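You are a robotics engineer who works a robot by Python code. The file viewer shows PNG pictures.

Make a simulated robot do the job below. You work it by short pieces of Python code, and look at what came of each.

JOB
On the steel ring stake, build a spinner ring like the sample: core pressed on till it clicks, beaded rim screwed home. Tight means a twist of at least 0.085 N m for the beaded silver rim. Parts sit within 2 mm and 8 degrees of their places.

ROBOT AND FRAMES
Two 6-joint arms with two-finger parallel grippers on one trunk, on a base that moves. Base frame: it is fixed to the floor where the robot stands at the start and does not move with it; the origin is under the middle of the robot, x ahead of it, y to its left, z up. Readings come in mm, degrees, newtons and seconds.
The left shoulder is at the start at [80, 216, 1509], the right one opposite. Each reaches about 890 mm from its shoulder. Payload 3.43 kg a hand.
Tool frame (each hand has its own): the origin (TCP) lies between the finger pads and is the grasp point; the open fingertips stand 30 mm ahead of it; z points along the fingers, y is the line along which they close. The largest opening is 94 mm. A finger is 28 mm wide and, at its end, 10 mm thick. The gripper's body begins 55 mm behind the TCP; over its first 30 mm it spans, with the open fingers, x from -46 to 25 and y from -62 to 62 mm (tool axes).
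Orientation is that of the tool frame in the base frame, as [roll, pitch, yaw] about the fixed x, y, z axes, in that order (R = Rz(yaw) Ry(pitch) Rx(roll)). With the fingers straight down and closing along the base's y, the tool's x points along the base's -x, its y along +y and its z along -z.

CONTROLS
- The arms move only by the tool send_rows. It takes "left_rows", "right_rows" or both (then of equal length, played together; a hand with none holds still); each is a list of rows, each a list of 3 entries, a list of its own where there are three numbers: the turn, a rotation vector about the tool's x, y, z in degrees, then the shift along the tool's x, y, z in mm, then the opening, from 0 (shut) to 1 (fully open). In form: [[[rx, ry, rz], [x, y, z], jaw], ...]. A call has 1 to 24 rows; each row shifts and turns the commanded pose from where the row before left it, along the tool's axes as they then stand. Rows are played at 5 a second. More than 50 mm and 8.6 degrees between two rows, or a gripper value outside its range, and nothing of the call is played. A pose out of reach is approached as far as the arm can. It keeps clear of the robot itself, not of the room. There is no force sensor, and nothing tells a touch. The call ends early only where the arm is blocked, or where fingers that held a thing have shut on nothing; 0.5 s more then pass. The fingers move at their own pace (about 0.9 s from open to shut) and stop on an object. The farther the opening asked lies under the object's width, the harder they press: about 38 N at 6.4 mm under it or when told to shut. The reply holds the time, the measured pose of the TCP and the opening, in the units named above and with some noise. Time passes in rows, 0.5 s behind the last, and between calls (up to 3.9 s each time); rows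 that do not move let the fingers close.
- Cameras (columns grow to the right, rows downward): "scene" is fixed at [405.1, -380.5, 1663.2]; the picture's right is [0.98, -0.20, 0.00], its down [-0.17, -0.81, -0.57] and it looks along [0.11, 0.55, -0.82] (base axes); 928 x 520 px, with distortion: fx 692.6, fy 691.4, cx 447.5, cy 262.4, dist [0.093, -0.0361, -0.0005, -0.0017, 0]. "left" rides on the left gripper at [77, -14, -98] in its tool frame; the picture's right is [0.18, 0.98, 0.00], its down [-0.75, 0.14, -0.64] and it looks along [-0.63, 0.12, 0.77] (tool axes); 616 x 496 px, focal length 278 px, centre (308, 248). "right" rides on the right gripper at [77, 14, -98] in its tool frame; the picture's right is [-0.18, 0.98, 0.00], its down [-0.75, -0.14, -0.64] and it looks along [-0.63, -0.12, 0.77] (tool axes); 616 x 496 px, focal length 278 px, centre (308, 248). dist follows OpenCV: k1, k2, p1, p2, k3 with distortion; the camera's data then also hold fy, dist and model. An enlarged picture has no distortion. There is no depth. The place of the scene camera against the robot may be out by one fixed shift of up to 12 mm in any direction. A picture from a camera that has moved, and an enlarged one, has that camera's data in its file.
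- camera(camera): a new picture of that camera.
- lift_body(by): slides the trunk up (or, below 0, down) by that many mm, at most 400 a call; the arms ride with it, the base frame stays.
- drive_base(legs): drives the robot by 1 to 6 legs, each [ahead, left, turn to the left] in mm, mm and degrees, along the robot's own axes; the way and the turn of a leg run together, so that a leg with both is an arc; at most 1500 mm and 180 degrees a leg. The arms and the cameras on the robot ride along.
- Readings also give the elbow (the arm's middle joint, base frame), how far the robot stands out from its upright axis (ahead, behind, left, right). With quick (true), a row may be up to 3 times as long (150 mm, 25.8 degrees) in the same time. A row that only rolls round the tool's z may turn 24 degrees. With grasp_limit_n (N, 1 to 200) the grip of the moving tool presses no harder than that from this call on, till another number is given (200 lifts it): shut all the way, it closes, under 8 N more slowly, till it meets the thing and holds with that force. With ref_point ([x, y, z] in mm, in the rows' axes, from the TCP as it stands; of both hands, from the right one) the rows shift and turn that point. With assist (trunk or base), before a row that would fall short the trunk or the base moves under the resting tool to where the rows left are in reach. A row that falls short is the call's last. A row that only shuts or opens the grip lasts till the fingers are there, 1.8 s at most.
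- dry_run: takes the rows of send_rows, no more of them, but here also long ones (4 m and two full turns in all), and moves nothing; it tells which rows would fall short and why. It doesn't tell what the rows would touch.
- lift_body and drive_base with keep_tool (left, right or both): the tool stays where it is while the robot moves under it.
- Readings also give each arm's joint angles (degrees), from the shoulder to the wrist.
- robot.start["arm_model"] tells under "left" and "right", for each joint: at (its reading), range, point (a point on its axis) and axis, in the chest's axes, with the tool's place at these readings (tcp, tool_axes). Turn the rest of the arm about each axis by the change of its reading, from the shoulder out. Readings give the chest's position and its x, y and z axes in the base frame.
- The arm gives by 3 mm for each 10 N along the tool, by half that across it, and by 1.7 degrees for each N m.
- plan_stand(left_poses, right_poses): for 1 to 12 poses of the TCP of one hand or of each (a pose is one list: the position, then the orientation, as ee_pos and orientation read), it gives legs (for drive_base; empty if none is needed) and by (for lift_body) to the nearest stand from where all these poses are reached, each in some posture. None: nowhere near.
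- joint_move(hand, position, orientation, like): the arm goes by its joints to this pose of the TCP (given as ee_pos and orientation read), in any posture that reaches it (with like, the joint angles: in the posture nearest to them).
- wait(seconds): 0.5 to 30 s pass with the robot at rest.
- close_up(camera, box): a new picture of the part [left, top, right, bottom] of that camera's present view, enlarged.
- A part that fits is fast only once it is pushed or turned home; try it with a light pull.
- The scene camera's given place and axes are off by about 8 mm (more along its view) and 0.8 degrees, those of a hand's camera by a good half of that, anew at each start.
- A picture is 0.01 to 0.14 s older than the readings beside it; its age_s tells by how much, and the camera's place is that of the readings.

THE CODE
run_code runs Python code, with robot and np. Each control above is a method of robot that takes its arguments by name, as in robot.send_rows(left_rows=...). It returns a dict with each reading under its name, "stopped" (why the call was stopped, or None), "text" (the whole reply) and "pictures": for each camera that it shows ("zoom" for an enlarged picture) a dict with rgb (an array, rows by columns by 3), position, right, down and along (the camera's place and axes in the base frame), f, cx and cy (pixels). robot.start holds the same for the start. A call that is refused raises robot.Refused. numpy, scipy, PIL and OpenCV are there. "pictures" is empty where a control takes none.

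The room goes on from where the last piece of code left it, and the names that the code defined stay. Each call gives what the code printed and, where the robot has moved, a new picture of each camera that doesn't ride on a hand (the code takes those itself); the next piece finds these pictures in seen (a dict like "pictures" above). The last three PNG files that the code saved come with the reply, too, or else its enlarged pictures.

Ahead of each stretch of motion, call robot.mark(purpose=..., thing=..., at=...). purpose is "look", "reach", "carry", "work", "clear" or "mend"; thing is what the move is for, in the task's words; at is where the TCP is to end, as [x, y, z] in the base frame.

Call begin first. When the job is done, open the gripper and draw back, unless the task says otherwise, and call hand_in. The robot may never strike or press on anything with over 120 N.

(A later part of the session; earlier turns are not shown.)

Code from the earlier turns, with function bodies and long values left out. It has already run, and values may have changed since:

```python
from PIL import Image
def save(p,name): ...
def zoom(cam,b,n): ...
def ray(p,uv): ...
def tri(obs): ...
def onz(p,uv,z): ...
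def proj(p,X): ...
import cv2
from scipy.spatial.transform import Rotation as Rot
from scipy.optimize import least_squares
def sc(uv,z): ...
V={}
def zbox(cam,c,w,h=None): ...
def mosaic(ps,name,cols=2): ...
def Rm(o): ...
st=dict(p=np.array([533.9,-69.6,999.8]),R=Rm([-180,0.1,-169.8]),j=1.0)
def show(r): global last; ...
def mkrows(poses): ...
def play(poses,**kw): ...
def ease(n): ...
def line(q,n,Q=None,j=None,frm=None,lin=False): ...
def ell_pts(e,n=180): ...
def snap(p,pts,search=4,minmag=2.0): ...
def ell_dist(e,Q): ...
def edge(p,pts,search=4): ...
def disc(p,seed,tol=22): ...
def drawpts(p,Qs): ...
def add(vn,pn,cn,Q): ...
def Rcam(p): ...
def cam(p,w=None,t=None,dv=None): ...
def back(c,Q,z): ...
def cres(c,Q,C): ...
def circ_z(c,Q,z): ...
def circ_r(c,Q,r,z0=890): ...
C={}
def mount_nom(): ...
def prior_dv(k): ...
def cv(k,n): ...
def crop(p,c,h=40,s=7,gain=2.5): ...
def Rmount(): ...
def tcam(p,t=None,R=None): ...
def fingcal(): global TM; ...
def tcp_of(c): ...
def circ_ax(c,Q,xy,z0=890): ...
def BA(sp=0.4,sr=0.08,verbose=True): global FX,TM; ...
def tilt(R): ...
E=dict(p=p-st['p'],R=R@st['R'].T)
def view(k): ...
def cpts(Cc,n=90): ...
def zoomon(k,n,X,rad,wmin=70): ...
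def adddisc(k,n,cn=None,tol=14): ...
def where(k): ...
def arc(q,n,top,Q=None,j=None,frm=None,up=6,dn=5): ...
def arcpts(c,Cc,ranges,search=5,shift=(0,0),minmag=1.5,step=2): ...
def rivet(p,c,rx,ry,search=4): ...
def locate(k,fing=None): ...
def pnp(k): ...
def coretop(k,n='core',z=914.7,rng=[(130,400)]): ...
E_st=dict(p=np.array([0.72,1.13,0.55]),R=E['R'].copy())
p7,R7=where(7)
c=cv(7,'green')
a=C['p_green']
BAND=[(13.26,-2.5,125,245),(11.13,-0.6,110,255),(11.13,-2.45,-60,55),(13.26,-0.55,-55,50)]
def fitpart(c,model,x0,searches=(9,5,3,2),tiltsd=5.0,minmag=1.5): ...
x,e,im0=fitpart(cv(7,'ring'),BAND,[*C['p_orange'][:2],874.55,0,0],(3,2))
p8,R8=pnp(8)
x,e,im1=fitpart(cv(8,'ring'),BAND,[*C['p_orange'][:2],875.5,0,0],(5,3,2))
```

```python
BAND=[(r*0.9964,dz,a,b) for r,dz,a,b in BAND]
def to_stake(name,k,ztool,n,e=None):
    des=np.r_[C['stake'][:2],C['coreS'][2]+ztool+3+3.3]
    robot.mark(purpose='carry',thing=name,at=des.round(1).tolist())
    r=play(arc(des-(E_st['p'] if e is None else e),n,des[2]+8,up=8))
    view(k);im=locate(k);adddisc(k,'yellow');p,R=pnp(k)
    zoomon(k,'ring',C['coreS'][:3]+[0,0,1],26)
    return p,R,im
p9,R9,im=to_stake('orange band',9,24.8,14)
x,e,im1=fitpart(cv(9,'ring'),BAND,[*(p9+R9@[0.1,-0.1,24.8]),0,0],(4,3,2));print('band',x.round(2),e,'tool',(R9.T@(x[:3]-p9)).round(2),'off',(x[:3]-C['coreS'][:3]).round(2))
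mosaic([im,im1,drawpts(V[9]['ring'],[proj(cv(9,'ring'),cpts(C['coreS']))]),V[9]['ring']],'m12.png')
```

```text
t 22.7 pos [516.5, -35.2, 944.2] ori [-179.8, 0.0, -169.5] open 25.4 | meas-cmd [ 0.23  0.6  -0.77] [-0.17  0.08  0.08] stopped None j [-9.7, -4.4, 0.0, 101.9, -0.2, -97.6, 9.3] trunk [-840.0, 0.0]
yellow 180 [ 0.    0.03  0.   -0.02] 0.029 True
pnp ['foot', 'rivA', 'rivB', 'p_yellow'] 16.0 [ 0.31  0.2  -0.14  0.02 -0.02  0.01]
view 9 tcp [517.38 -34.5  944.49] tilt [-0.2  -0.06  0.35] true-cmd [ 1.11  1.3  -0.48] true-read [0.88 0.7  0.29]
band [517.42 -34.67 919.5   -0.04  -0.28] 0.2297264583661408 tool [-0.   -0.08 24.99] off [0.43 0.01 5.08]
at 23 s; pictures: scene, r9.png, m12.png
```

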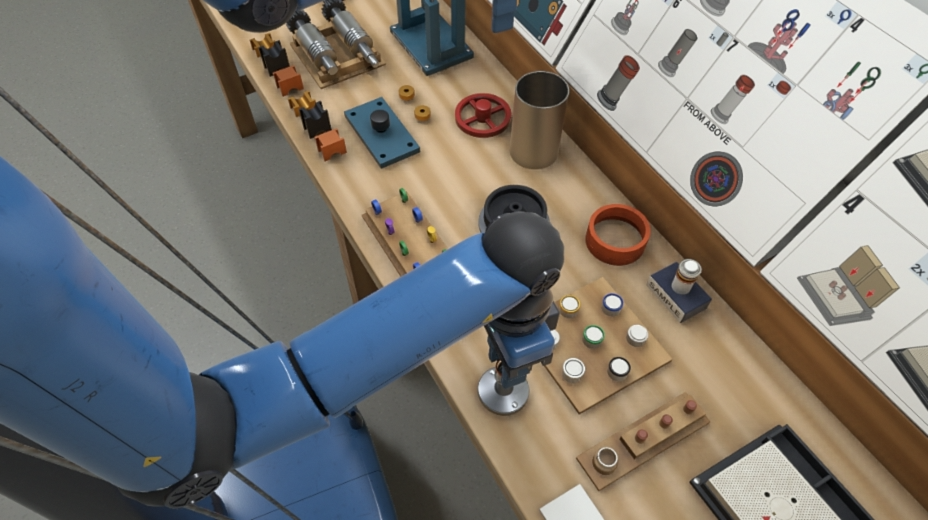

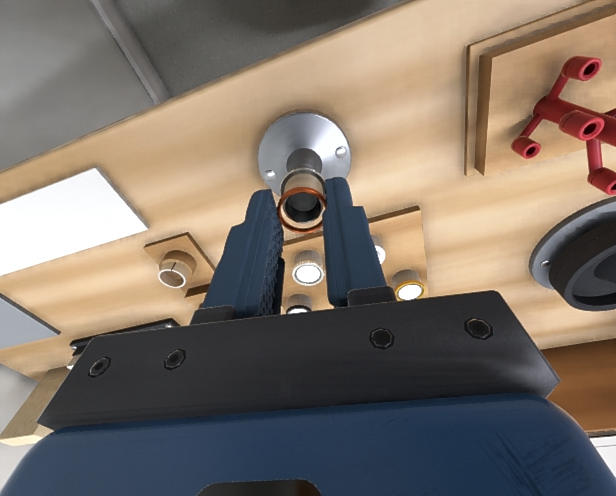

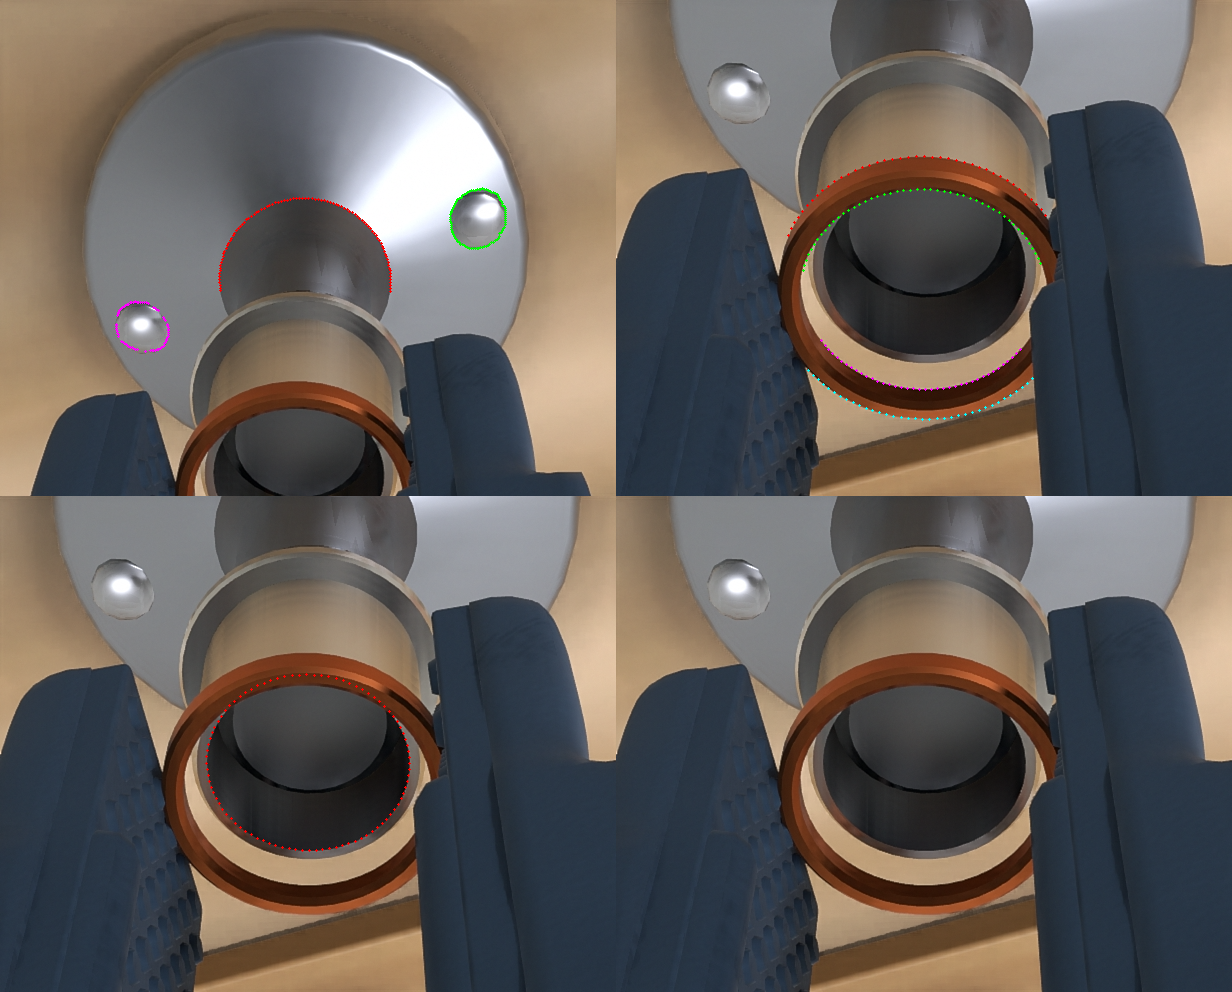

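```python
def slide(name,k,x,p,ztip,n=6):
    d=np.r_[C['stake'][:2]-x[:2],ztip+30-p[2]]
    robot.mark(purpose='carry',thing=name,at=(p+d).round(1).tolist())
    p0=st['p'].copy()
    r=play([(p0+[d[0],d[1],d[2]*s],st['R'],0.0) for s in ease(n)])
    view(k);im=locate(k);q,R=pnp(k);zoomon(k,'ring',q-[0,0,25],26)
    y,e,im1=fitpart(cv(k,'ring'),BAND[:2],[*(q+x[:3]-p),0,0],(4,3,2),0.5);print('band',y.round(2),e,'tool',(R.T@(y[:3]-q)).round(2))
    mosaic([im1,V[k]['ring']],f's{k}.png')
slide('orange band',10,x,p9,898.3,7)
```

```text
t 24.2 pos [517.8, -34.2, 929.8] ori [-179.8, 0.0, -169.4] open 25.4 | meas-cmd [1.96 1.61 1.02] [-0.17  0.08  0.18] stopped None j [-9.8, -4.3, 0.0, 99.3, -0.2, -94.9, 9.4] trunk [-840.0, 0.0]
pnp ['foot', 'rivA'] 7.5 [-0.86  0.03 -0.62  0.    0.05 -0.  ]
view 10 tcp [517.31 -33.92 929.91] tilt [-0.24 -0.08  0.4 ] true-cmd [1.48 1.89 1.13] true-read [-0.49  0.28  0.11]
band [517.47 -34.1  904.74   0.34   0.01] 0.2771451892385806 tool [-0.1  -0.1  25.17]
at 24 s; pictures: scene, r10.png, s10.png
```

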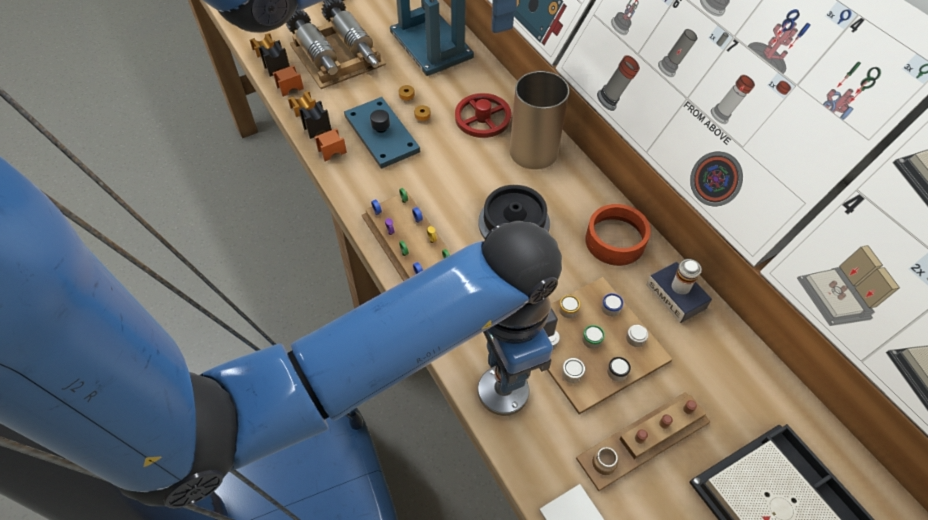

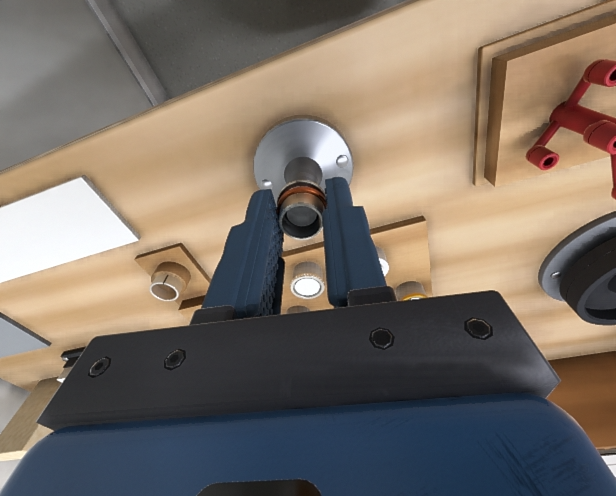

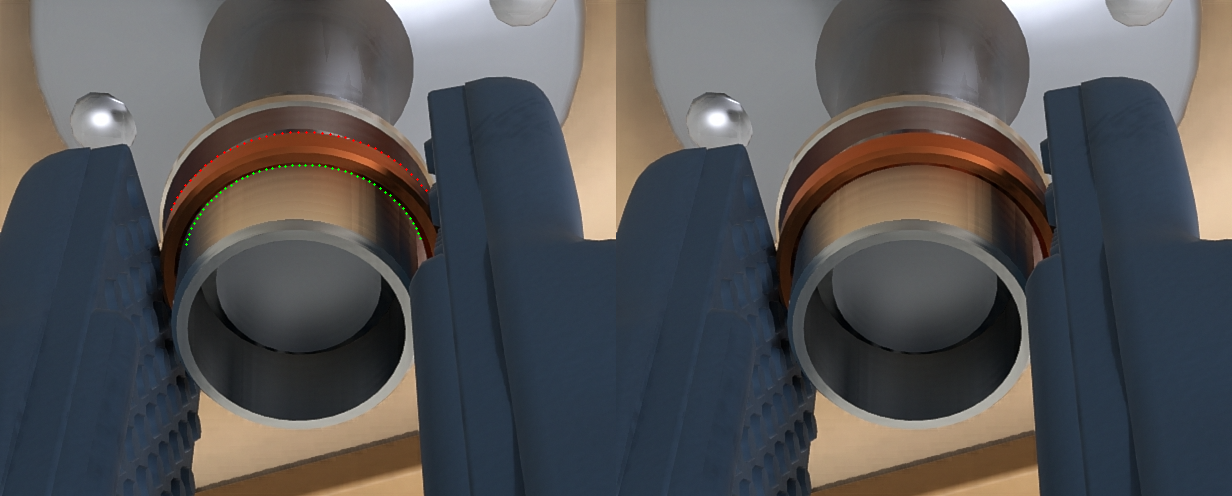

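```python
def release(name,k,dz,dxy=(0,0)):
    q=st['p']+[dxy[0],dxy[1],-dz]
    robot.mark(purpose='clear',thing=name,at=(q+E['p']).round(1).tolist())
    r=play(([(q,st['R'],0.0)] if dz>0.2 else [])+[(q,st['R'],39/94)])
    view(k);im=locate(k);q,R=pnp(k);zoomon(k,'ring',np.r_[C['stake'][:2],905],22)
    save(V[k]['ring'],f'rel{k}.png')
release('orange band',11,1.6,(-0.2,-0.4))
y,e,im1=fitpart(cv(11,'ring'),BAND[:2],[*C['stake'][:2],900.4,0,0],(5,3,2),0.5);print(y.round(2),e)
mosaic([im1,V[11]['ring']],'m13.png')
```

```text
t 25.0 pos [516.3, -35.0, 926.8] ori [-179.8, 0.0, -169.4] open 39.5 | meas-cmd [ 0.66  1.21 -0.38] [-0.17  0.08  0.18] stopped None j [-9.6, -4.3, 0.0, 98.9, -0.2, -94.5, 9.2] trunk [-840.0, 0.0]
pnp ['foot', 'rivA', 'rivB'] 8.9 [ 0.6   0.26  0.21  0.01 -0.02 -0.01]
view 11 tcp [517.34 -34.95 927.23] tilt [-0.19 -0.06  0.39] true-cmd [1.7  1.26 0.05] true-read [1.04 0.05 0.43]
[517.79 -34.66 899.13  -0.01  -0.14] 0.3716442309679019
at 25 s; pictures: scene, r11.png, rel11.png, m13.png
```

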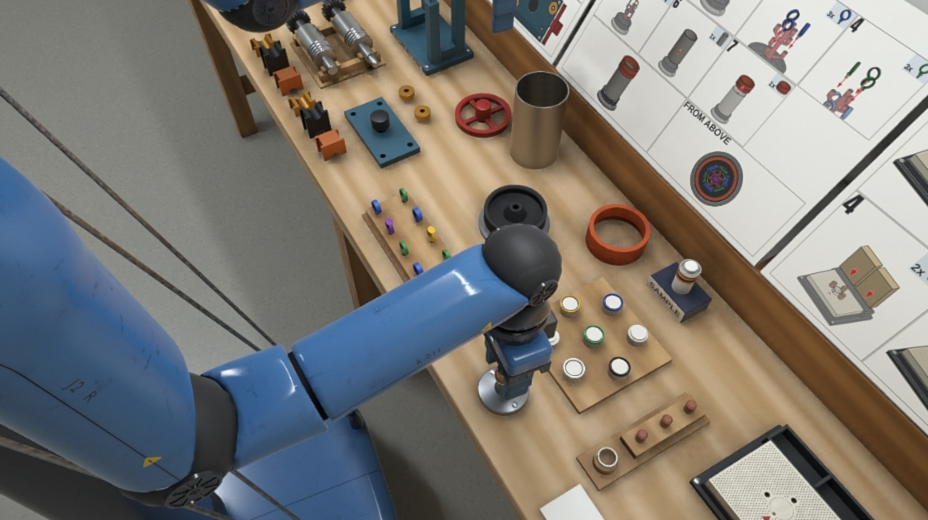

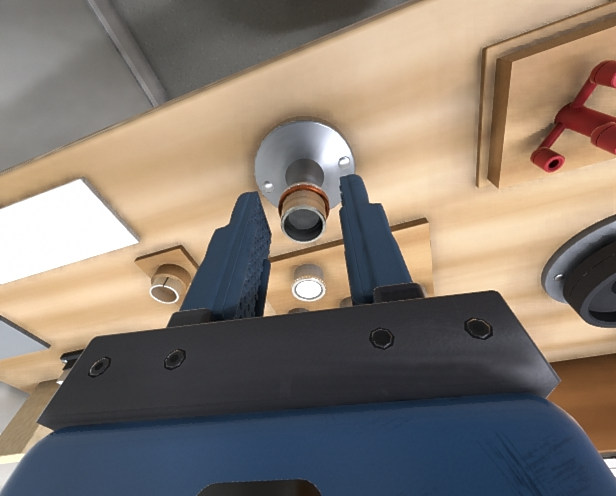

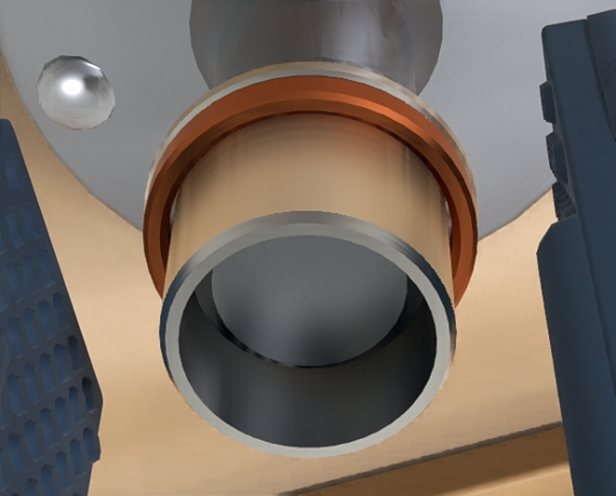

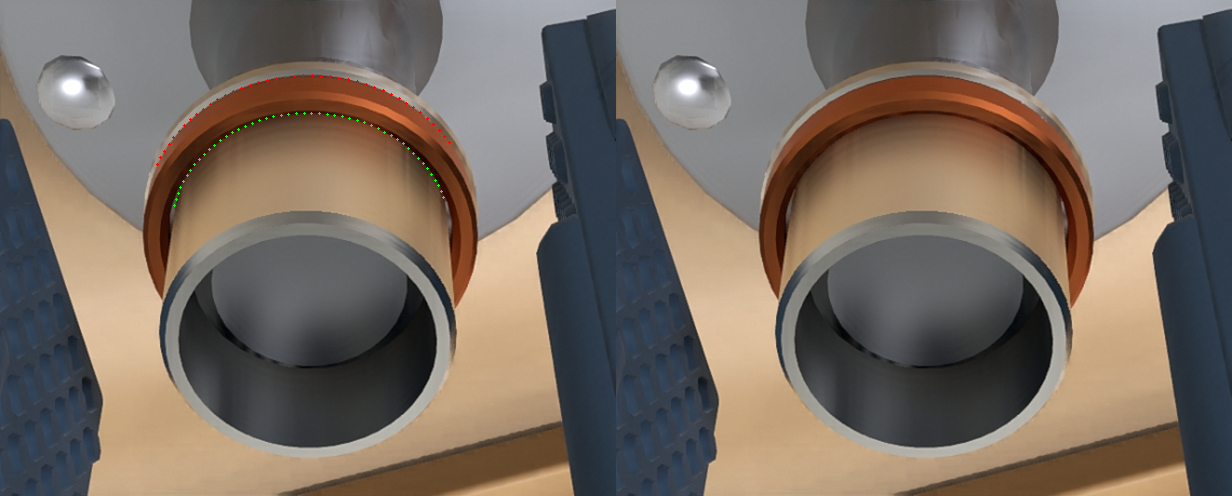

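```python
def reach(col,name,k,n,z=900.2,others=('green',),e=(0.7,1.7,-0.2)):
    des=np.r_[C['p_'+col][:2],z]
    robot.mark(purpose='reach',thing=name,at=des.round(1).tolist())
    r=play(arc(des-e,n,max(950,st['p'][2]+14),None,None,up=10,dn=10))
    view(k);ims=[adddisc(k,m) for m in (col,)+tuple(others)];p,R=pnp(k)
    print('peg top in tool',(R.T@(C['p_'+col][:3]-p)).round(2))
    zoomon(k,'ring',C['p_'+col][:3],26);mosaic([ims[0],V[k]['ring']],f'a{k}.png')
    return des-p
d=reach('black','black band',12,12);print(d)
```

```text
t 27.9 pos [660.0, -41.7, 898.9] ori [-179.8, 0.0, -169.4] open 39.5 | meas-cmd [-0.82  0.91 -1.5 ] [-0.17  0.08  0.18] stopped None j [-2.9, 19.3, 0.0, 64.1, -0.2, -83.3, 2.5] trunk [-840.0, 0.0]
black 79 [-0.9   0.36  0.   -0.06] 0.027 False
green 180 [-0.91  0.18  0.   -0.06] 0.025 True
pnp ['p_green'] 3.9 [ 0.51 -0.42  0.63 -0.   -0.03 -0.01]
view 12 tcp [661.38 -41.76 900.42] tilt [-0.22 -0.08  0.35] true-cmd [0.56 0.86 0.02] true-read [ 1.38 -0.06  1.52]
peg top in tool [-0.28  0.91 26.56]
[ 0.14216202  0.8430842  -0.21815334]
at 28 s; pictures: scene, r12.png, a12.png
```

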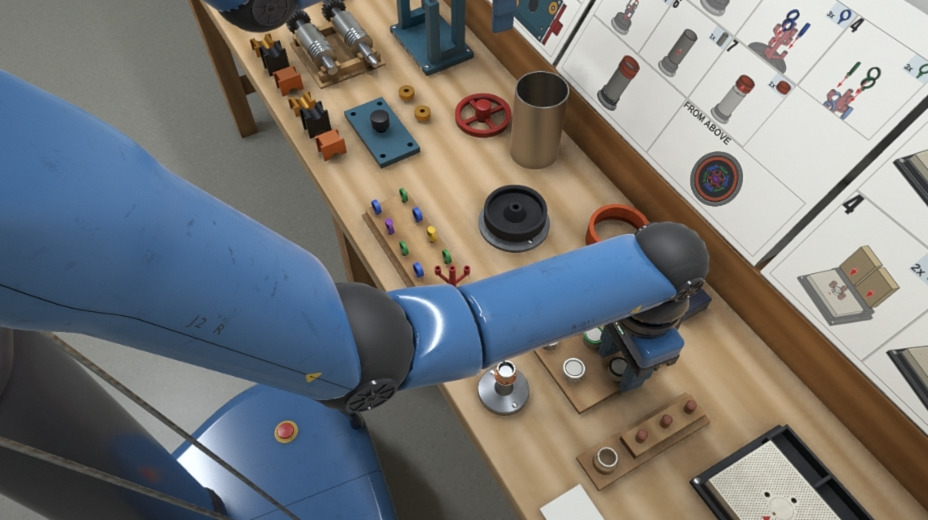

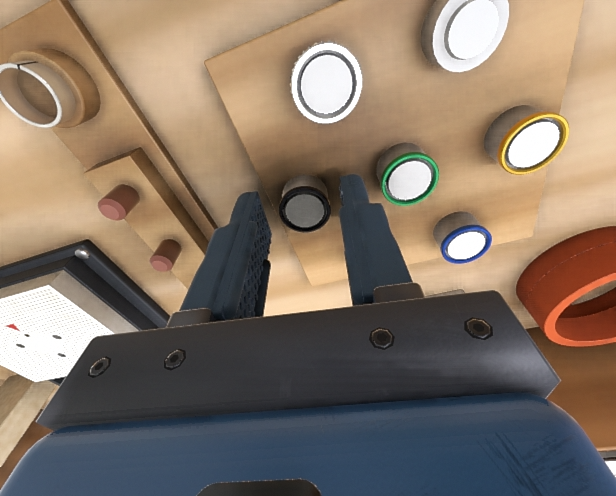

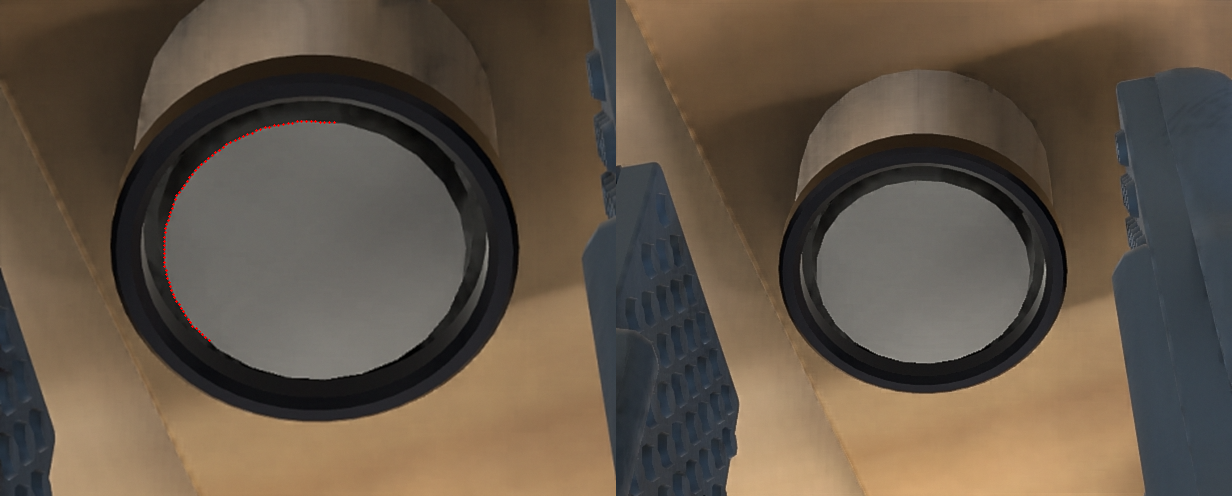

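```python
adddisc(12,'rim');adddisc(12,'yellow');pnp(12)
def grip(name,d,force=12):
    robot.mark(purpose='reach',thing=name,at=(st['p']+E['p']+d).round(1).tolist())
    return play([(st['p']+d,st['R'],0.0)],grasp_limit_n=force)
def hovercheck(k,p,R,z=25.3,model=None):
    x,e,im1=fitpart(cv(k,'ring'),model or BAND,[*(p+R@[0,0,z]),0,0],(7,4,3,2));print('part',x.round(2),e,'tool',(R.T@(x[:3]-p)).round(2),'off',(x[:3]-C['coreS'][:3]).round(2))
    mosaic([im1,drawpts(V[k]['ring'],[proj(cv(k,'ring'),cpts(C['coreS']))])],f'h{k}.png');return x
r=grip('black band',d*[0,1,1])
E_st['p']=np.array([1.2,1.4,-0.3])
if 24.5<r['right_opening']<26.8:
    p,R,im=to_stake('black band',13,25.3,12);x=hovercheck(13,p,R)
```

```text
rim 180 [-0.01 -0.05  0.    0.01] 0.025 True
yellow 180 [-0.07  0.01  0.   -0.01] 0.027 True
pnp ['p_green', 'p_rim', 'p_yellow'] 9.0 [ 0.52 -0.42  0.5   0.03 -0.04 -0.05]
view 12 tcp [661.39 -41.75 900.3 ] tilt [-0.18 -0.09  0.31] true-cmd [ 0.57  0.86 -0.1 ] true-read [ 1.39 -0.05  1.4 ]
t 29.4 pos [660.8, -39.7, 900.2] ori [-179.8, -0.1, -169.5] open 25.4 | meas-cmd [-0.02  2.07  0.02] [-0.19  0.18  0.08] stopped None j [-3.1, 19.5, 0.0, 63.7, -0.2, -83.3, 2.7] trunk [-840.0, 0.0]
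t 32.1 pos [516.8, -34.3, 945.5] ori [-179.8, -0.1, -169.4] open 25.4 | meas-cmd [ 1.01  1.77 -0.82] [-0.19  0.17  0.18] stopped None j [-9.8, -4.4, 0.0, 102.2, -0.2, -98.0, 9.3] trunk [-840.0, 0.0]
yellow 180 [-0.05  0.08  0.   -0.02] 0.027 True
pnp ['foot', 'rivA', 'rivB', 'p_yellow'] 11.6 [-0.49  0.03 -0.01  0.01 -0.   -0.03]
view 13 tcp [516.51 -34.72 946.01] tilt [-0.22  0.06  0.37] true-cmd [ 0.72  1.36 -0.32] true-read [-0.29 -0.42  0.51]
part [516.83 -34.94 920.34   0.12  -0.51] 0.24856422611051351 tool [-0.33 -0.19 25.67] off [-0.16 -0.27  5.91]
at 32 s; pictures: scene, r13.png, h13.png
```

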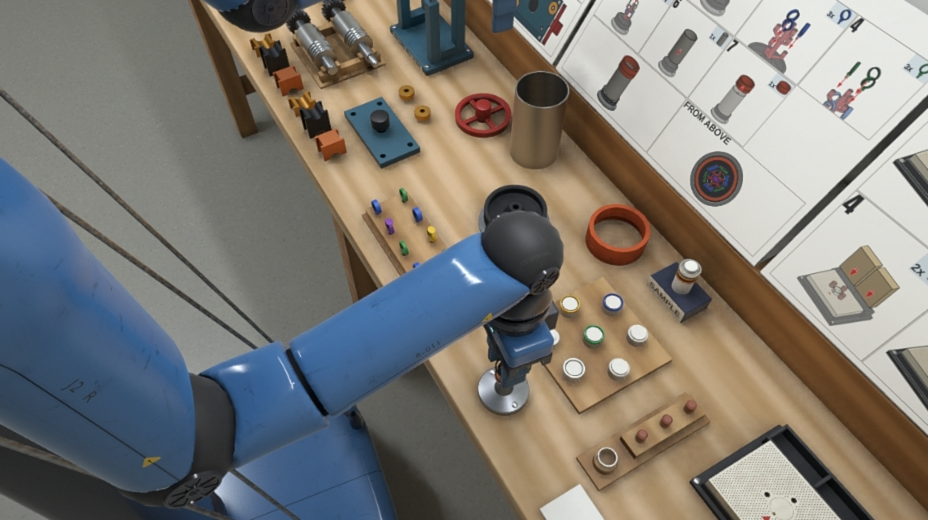

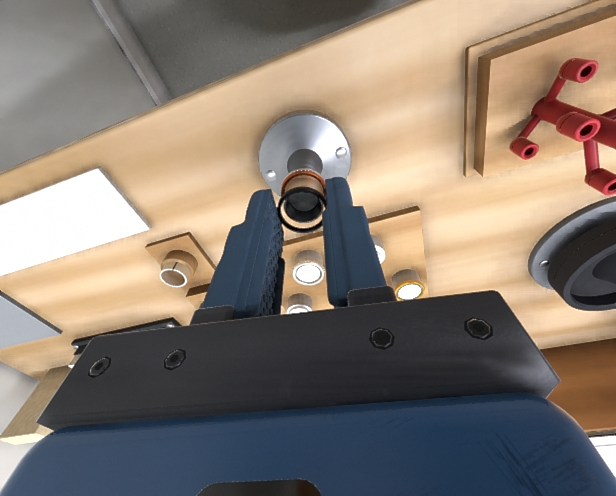

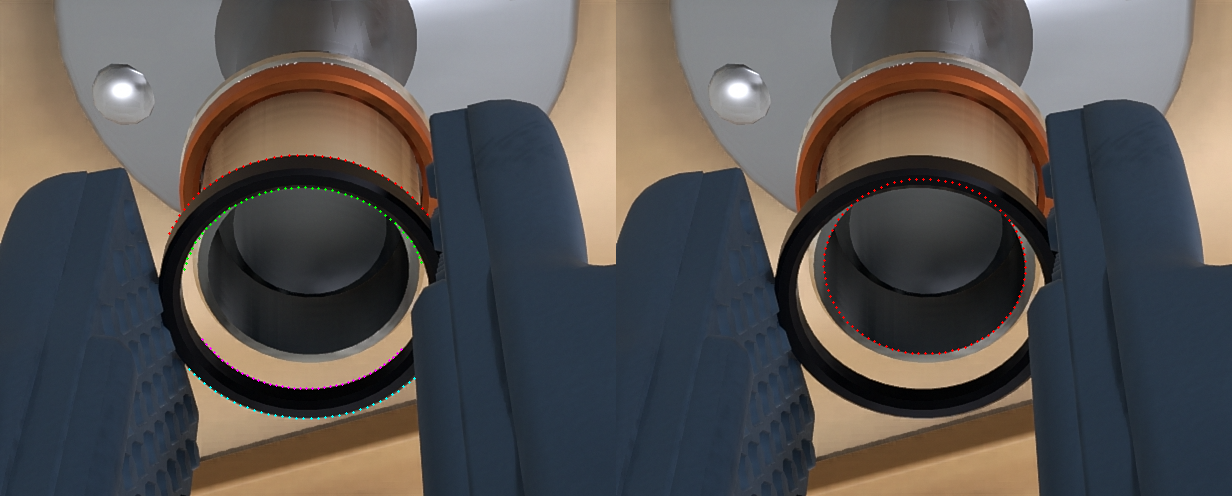

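```python
slide('black band',14,x+[0.15,0.25,0],p,900.2,7)
```

```text
Traceback (most recent call last):
  File "code34", line 1, in <module>
    slide('black band',14,x+[0.15,0.25,0],p,900.2,7)
                          ~^~~~~~~~~~~~~~
ValueError: operands could not be broadcast together with shapes (5,) (3,)
at 32 s; pictures: none, as the robot has not moved
```

```python
slide('black band',14,x[:3]+[0.15,0.25,0],p,900.2,7)
```

```text
t 33.7 pos [517.1, -35.4, 930.5] ori [-179.8, -0.1, -169.4] open 25.4 | meas-cmd [ 1.3   0.66 -0.02] [-0.19  0.17  0.18] stopped None j [-9.6, -4.3, 0.0, 99.5, -0.1, -95.3, 9.2] trunk [-840.0, 0.0]
pnp ['foot', 'rivA'] 5.9 [-0.02  0.52  0.45  0.02 -0.01  0.01]
view 14 tcp [517.04 -35.01 931.12] tilt [-0.18  0.01  0.38] true-cmd [1.24 1.05 0.61] true-read [-0.06  0.39  0.62]
band [516.73 -35.18 906.63  -0.02  -0.01] 0.2726543905794545 tool [ 0.32 -0.03 24.49]
at 34 s; pictures: scene, r14.png, s14.png
```

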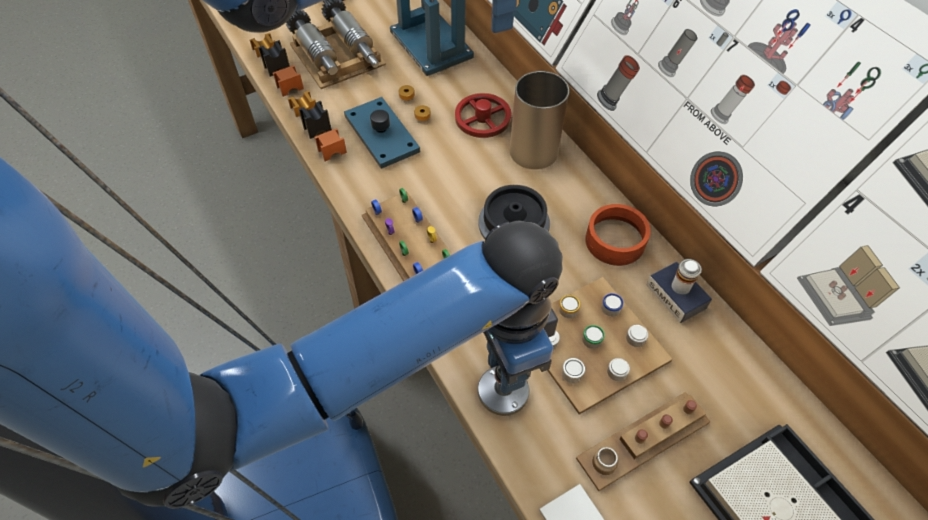

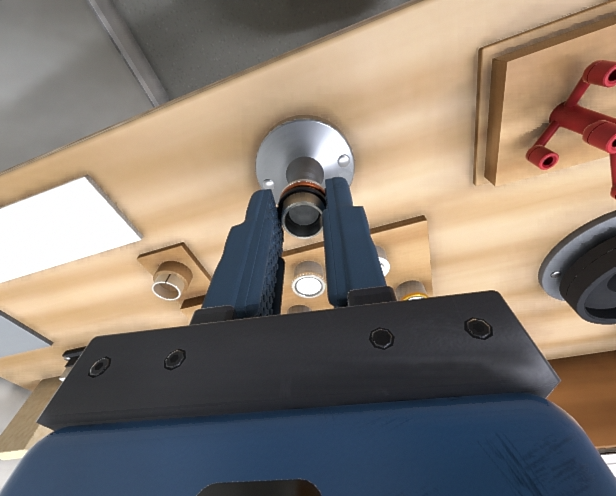

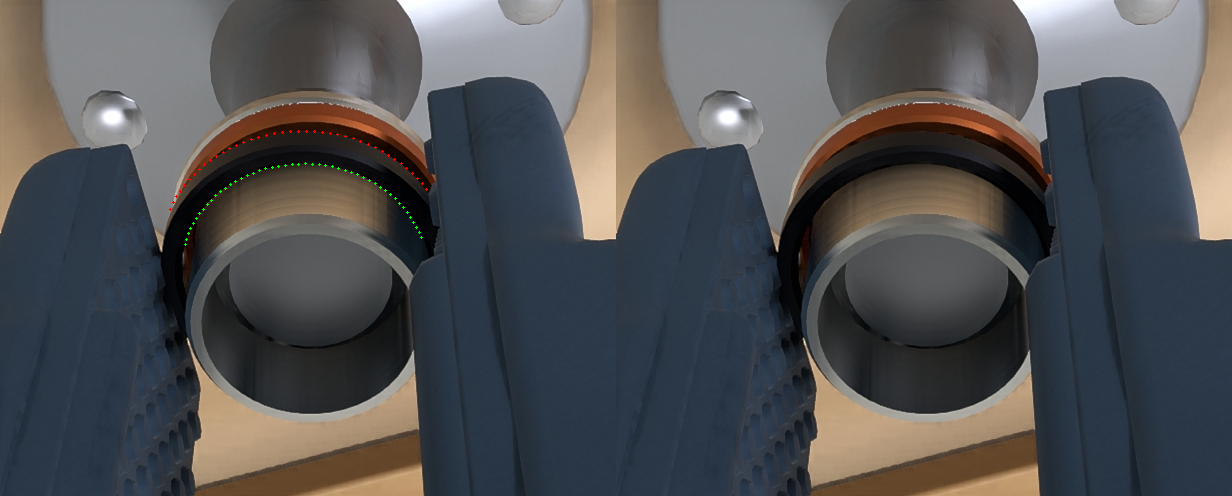

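```python
release('black band',15,0)
```

```text
t 34.5 pos [517.6, -34.2, 929.3] ori [-179.8, -0.1, -169.4] open 39.3 | meas-cmd [ 1.8   1.86 -1.22] [-0.19  0.17  0.18] stopped None j [-9.6, -4.3, 0.0, 99.3, -0.1, -95.0, 9.2] trunk [-840.0, 0.0]
pnp ['foot', 'rivA', 'rivB'] 6.9 [-0.31 -0.29  0.04 -0.01  0.02 -0.01]
view 15 tcp [517.49 -34.85 929.47] tilt [-0.21  0.04  0.4 ] true-cmd [ 1.69  1.21 -1.05] true-read [-0.11 -0.65  0.17]
at 35 s; pictures: scene, r15.png, rel15.png
```

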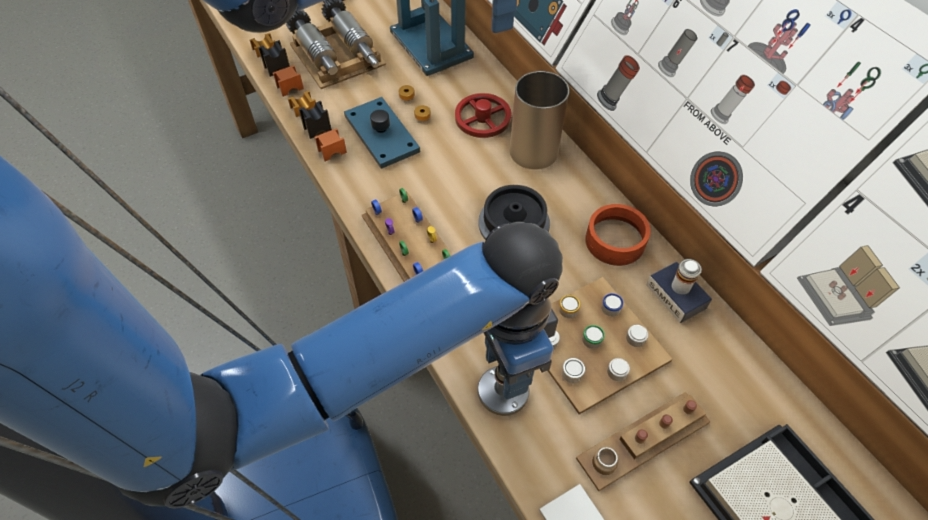

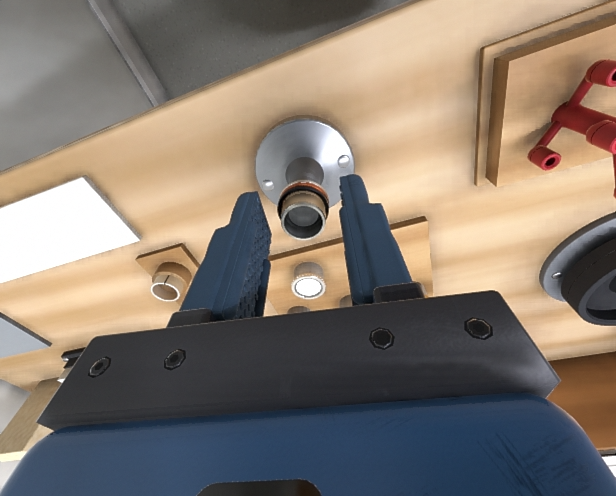

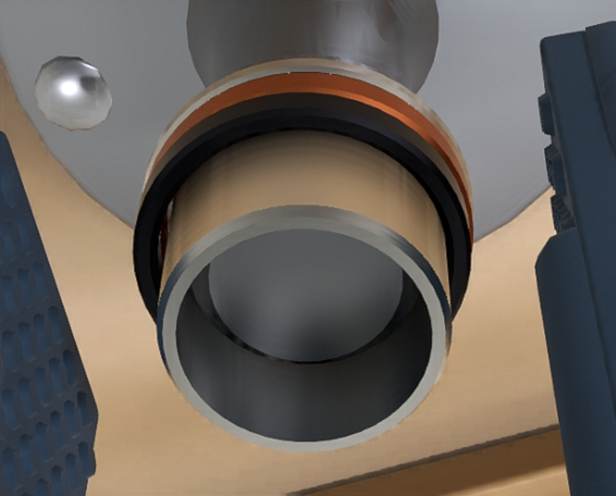

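```python
def adddisc(k,n,cn=None,tol=26):
    cn=cn or 'p_'+n
    try:
        p=zoomon(k,n,C[cn],C[cn][3]*1.9);Q=disc(p,proj(cv(k,n),C[cn][:3]),tol)
        a,s=circ_z(cv(k,n),Q,C[cn][2]);ok=s<0.12 and abs(a[3]-C[cn][3])<0.3 and len(Q)>110
        print(n,len(Q),(a-C[cn]).round(2),round(s,3),ok)
        if ok: add(k,n,cn,Q)
        return drawpts(p,[Q])
    except Exception as ex:
        print(n,'not seen',type(ex).__name__);return V[k]['full']['rgb']
d=reach('yellow','yellow band',16,12,others=('green','blue'),e=(0.7,1.4,0));print(d)
```

```text
t 37.4 pos [629.5, 58.8, 901.0] ori [-179.8, -0.1, -169.4] open 39.3 | meas-cmd [1.81 2.56 0.8 ] [-0.19  0.17  0.18] stopped None j [-15.8, 19.9, 0.0, 63.2, -0.1, -83.1, 15.3] trunk [-840.0, 0.0]
yellow 180 [ 0.03 -0.03  0.   -0.01] 0.028 True
green 64 [-1.06  0.06  0.   -1.14] 1.31 False
blue 180 [ 0.15 -0.06  0.   -0.  ] 0.028 True
pnp ['p_yellow', 'p_blue'] 7.4 [ 0.12 -0.02 -0.02  0.02  0.05  0.01]
view 16 tcp [629.16  58.23 899.82] tilt [-0.23  0.08  0.39] true-cmd [ 1.46  1.99 -0.38] true-read [-0.34 -0.57 -1.18]
peg top in tool [ 0.8  -0.35 25.97]
[-0.76449807 -0.59312699  0.38426142]
at 37 s; pictures: scene, r16.png, a16.png
```

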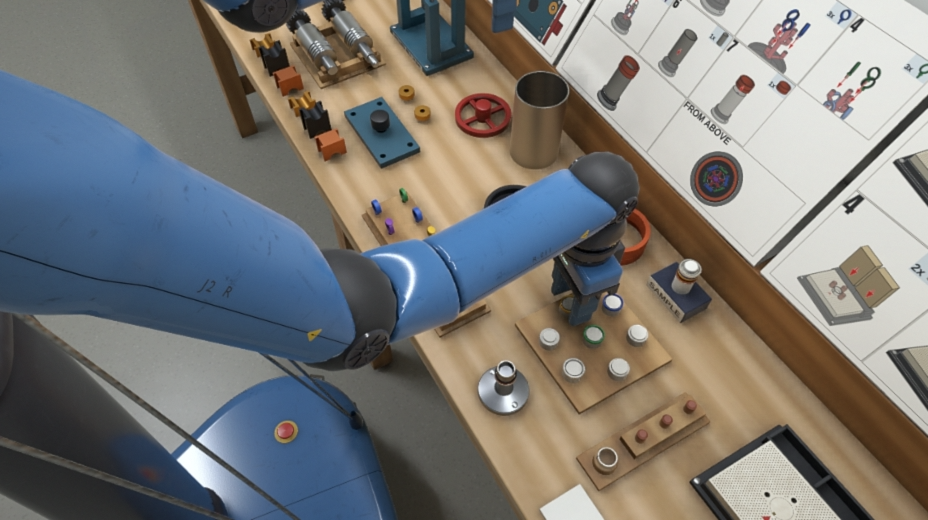

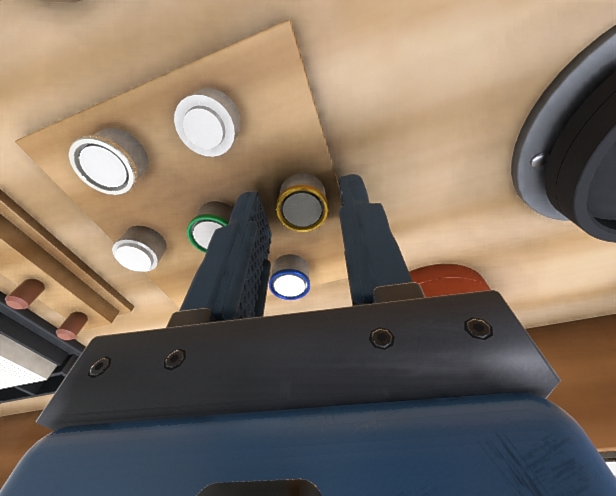

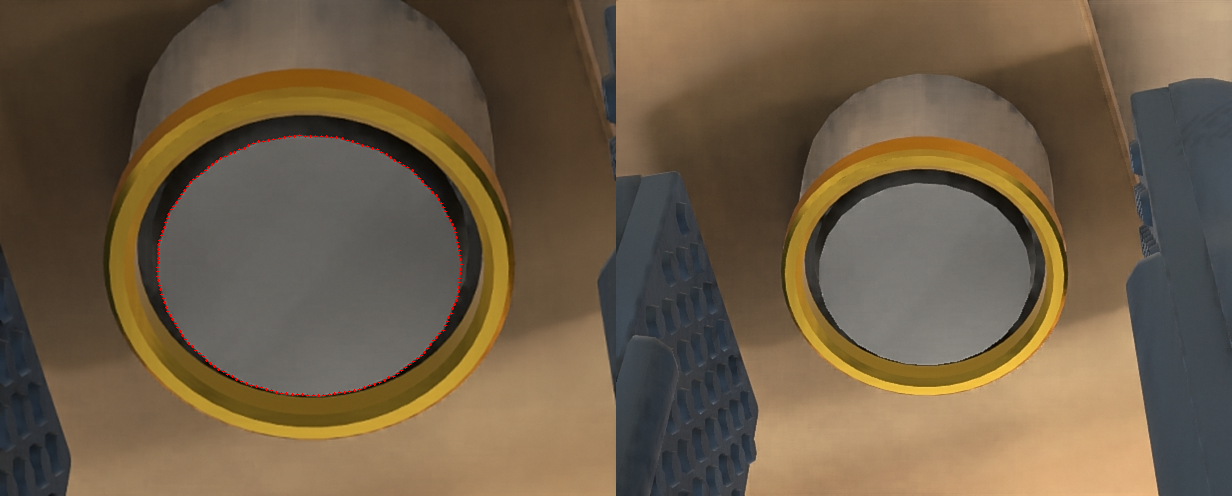

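```python
adddisc(16,'rim',tol=14)
def to_stake(name,k,ztool,n,e=None,h=3):
    des=np.r_[C['stake'][:2],C['coreS'][2]+ztool+h+3.3]
    robot.mark(purpose='carry',thing=name,at=des.round(1).tolist())
    r=play(arc(des-(E_st['p'] if e is None else e),n,des[2]+8,up=8))
    view(k);im=locate(k);p,R=pnp(k)
    zoomon(k,'ring',C['coreS'][:3]+[0,0,1],26)
    return p,R,im
r=grip('yellow band',d*[1,0.8,1])
E_st['p']=np.array([1.0,1.4,-0.3])
if 24.5<r['right_opening']<26.8:
    p,R,im=to_stake('yellow band',17,25.3,12);x=hovercheck(17,p,R)
```

```text
rim 180 [ 0.14 -0.16  0.    0.  ] 0.027 True
t 39.5 pos [628.1, 57.2, 900.9] ori [-180.0, -0.1, -169.4] open 25.2 | meas-cmd [1.17 1.43 0.32] [0.   0.21 0.18] stopped None j [-15.6, 19.5, 0.0, 63.8, 0.0, -83.4, 15.2] trunk [-840.0, 0.0]
t 42.4 pos [516.5, -36.3, 945.7] ori [-179.9, -0.1, -169.4] open 25.2 | meas-cmd [ 0.51 -0.23 -0.62] [-0.09  0.19  0.18] stopped None j [-9.6, -4.4, 0.0, 102.3, -0.1, -98.0, 9.1] trunk [-840.0, 0.0]
pnp ['foot', 'rivA', 'rivB'] 9.4 [-0.44  0.43 -0.13  0.02  0.02 -0.  ]
view 17 tcp [516.56 -35.33 946.14] tilt [-0.16  0.15  0.4 ] true-cmd [ 0.57  0.75 -0.19] true-read [0.06 0.97 0.44]
part [516.68 -35.53 920.8    0.5   -0.06] 0.22516522325920313 tool [-0.16 -0.16 25.34] off [-0.31 -0.86  6.37]
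at 42 s; pictures: scene, r17.png, h17.png
```

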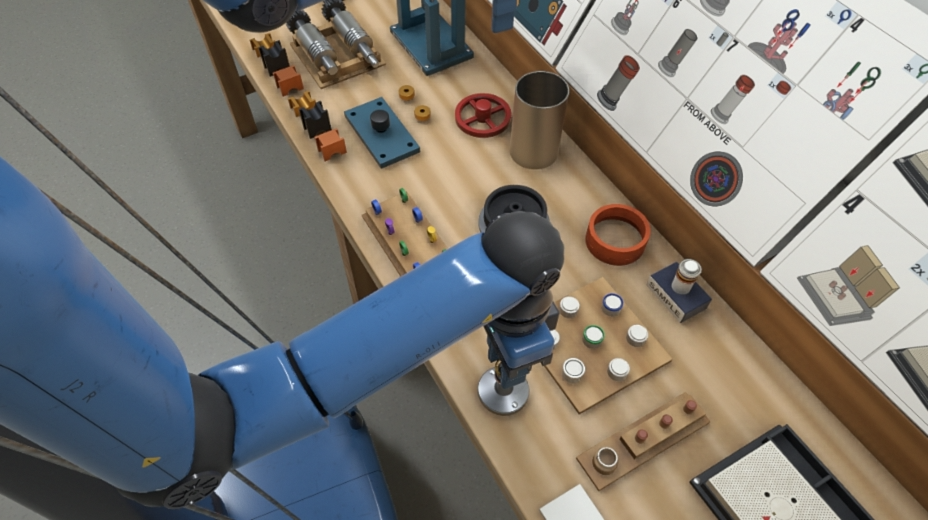

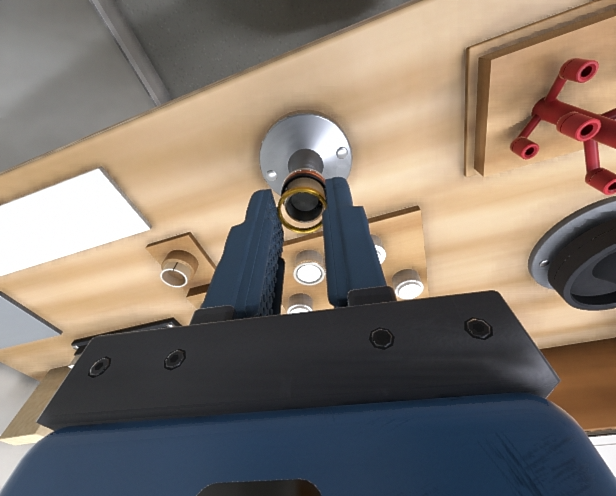

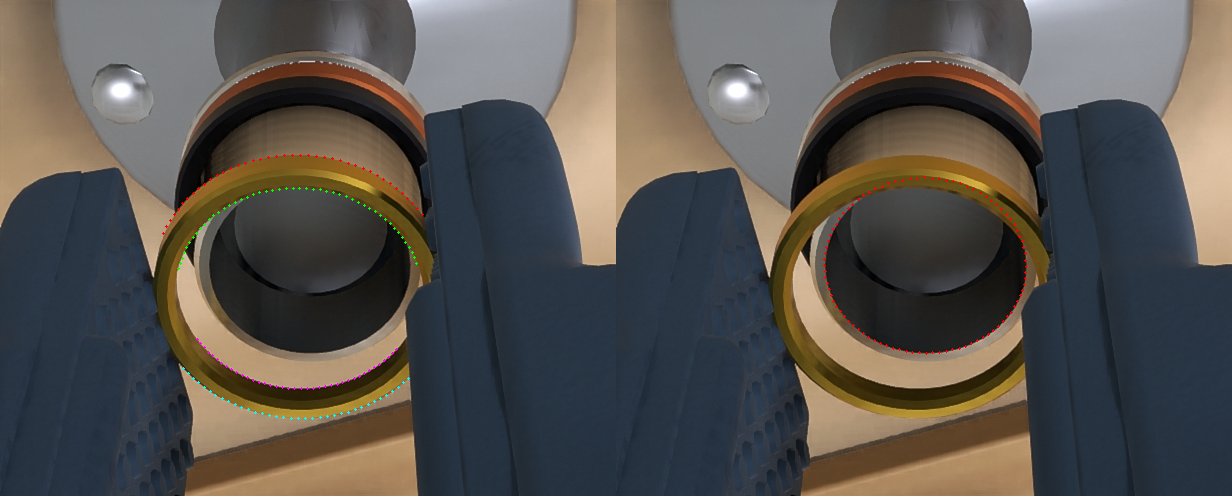

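```python
slide('yellow band',18,x[:3]+[0.3,0.05,0],p,903.3,6)
```

```text
t 43.7 pos [516.9, -34.3, 934.5] ori [-179.8, 0.0, -169.5] open 25.2 | meas-cmd [0.9  0.97 1.01] [-0.17  0.08  0.08] stopped None j [-9.8, -4.4, 0.0, 100.2, -0.2, -95.8, 9.4] trunk [-840.0, 0.0]
pnp ['foot', 'rivA', 'rivB'] 7.4 [-0.08 -0.25 -0.16 -0.01  0.01 -0.01]
view 18 tcp [516.53 -34.   934.3 ] tilt [-0.23 -0.01  0.3 ] true-cmd [0.53 1.27 0.81] true-read [-0.37  0.3  -0.2 ]
band [517.15 -34.26 908.    -0.09  -0.02] 0.24083364860108714 tool [-0.57 -0.27 26.3 ]
at 44 s; pictures: scene, r18.png, s18.png
```

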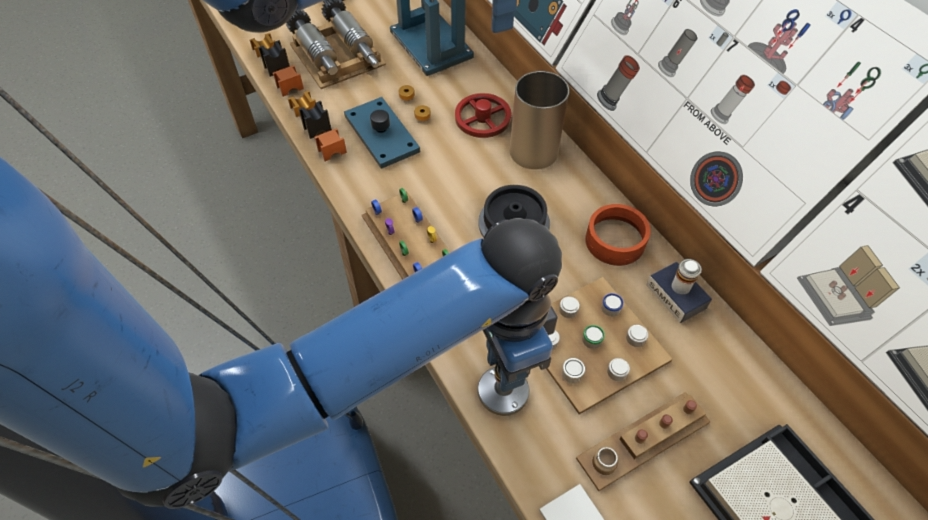

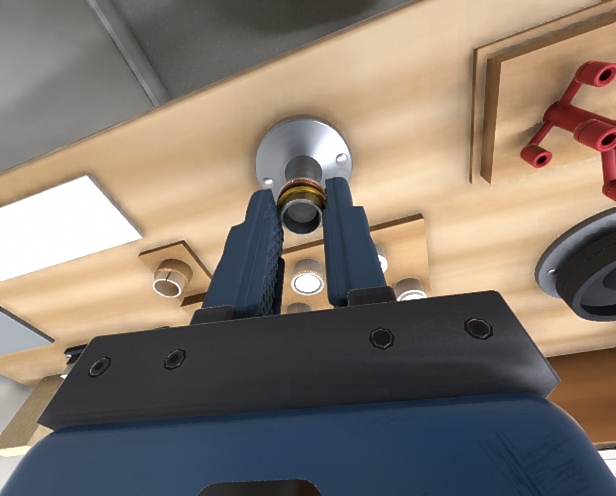

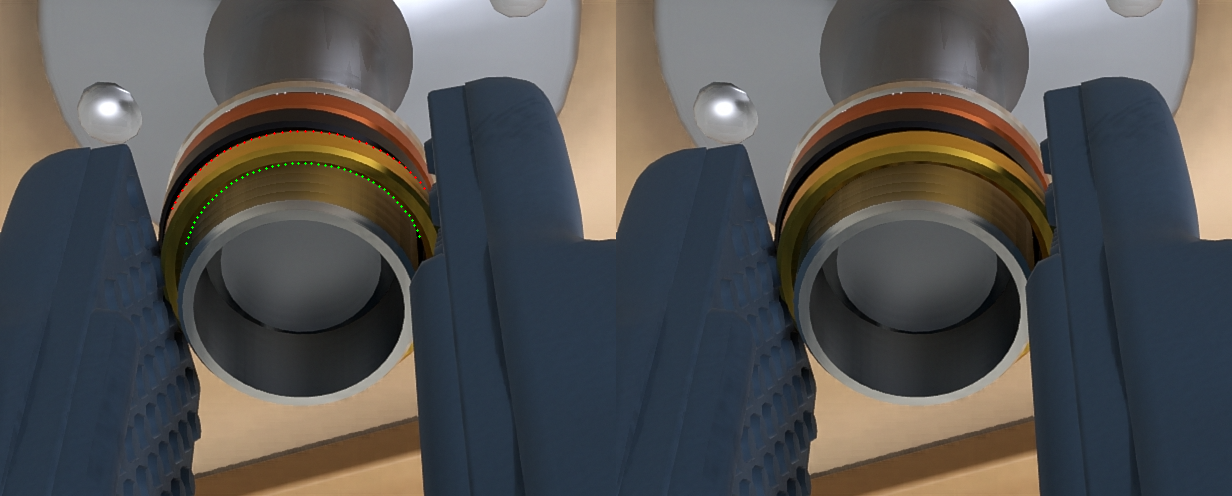

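```python
release('yellow band',19,0)
d=reach('blue','blue band',20,14,others=('green',),e=(0.8,1.8,-0.3));print(d)
save(V[19]['ring'],'rel19b.png')
```

```text
t 44.5 pos [516.8, -33.9, 933.0] ori [-179.8, -0.1, -169.4] open 39.1 | meas-cmd [ 0.8   1.37 -0.49] [-0.19  0.17  0.18] stopped None j [-9.9, -4.4, 0.0, 99.9, -0.2, -95.6, 9.4] trunk [-840.0, 0.0]
pnp ['foot', 'rivA', 'rivB'] 8.0 [-0.34  0.35  0.1   0.02  0.02 -0.  ]
view 19 tcp [516.66 -33.89 932.62] tilt [-0.25  0.05  0.36] true-cmd [ 0.66  1.38 -0.87] true-read [-0.14  0.01 -0.38]
t 47.7 pos [683.7, 47.9, 900.5] ori [-179.8, 0.0, -169.4] open 39.1 | meas-cmd [0.47 0.77 0.  ] [-0.17  0.08  0.18] stopped None j [-12.0, 30.0, 0.0, 47.0, -0.2, -77.0, 11.6] trunk [-840.0, 0.0]
blue 180 [ 0.07  0.41  0.   -0.03] 0.028 True
green 180 [ 0.21  0.44  0.   -0.03] 0.026 True
pnp ['p_blue', 'p_green'] 5.9 [-0.29 -0.32  0.24  0.   -0.02 -0.06]
view 20 tcp [683.65  47.36 899.99] tilt [-0.19 -0.06  0.37] true-cmd [ 0.42  0.23 -0.51] true-read [-0.05 -0.54 -0.51]
peg top in tool [-0.66  1.56 26.14]
[0.38371652 1.57240293 0.20635725]
at 48 s; pictures: scene, r20.png, a20.png, rel19b.png
```

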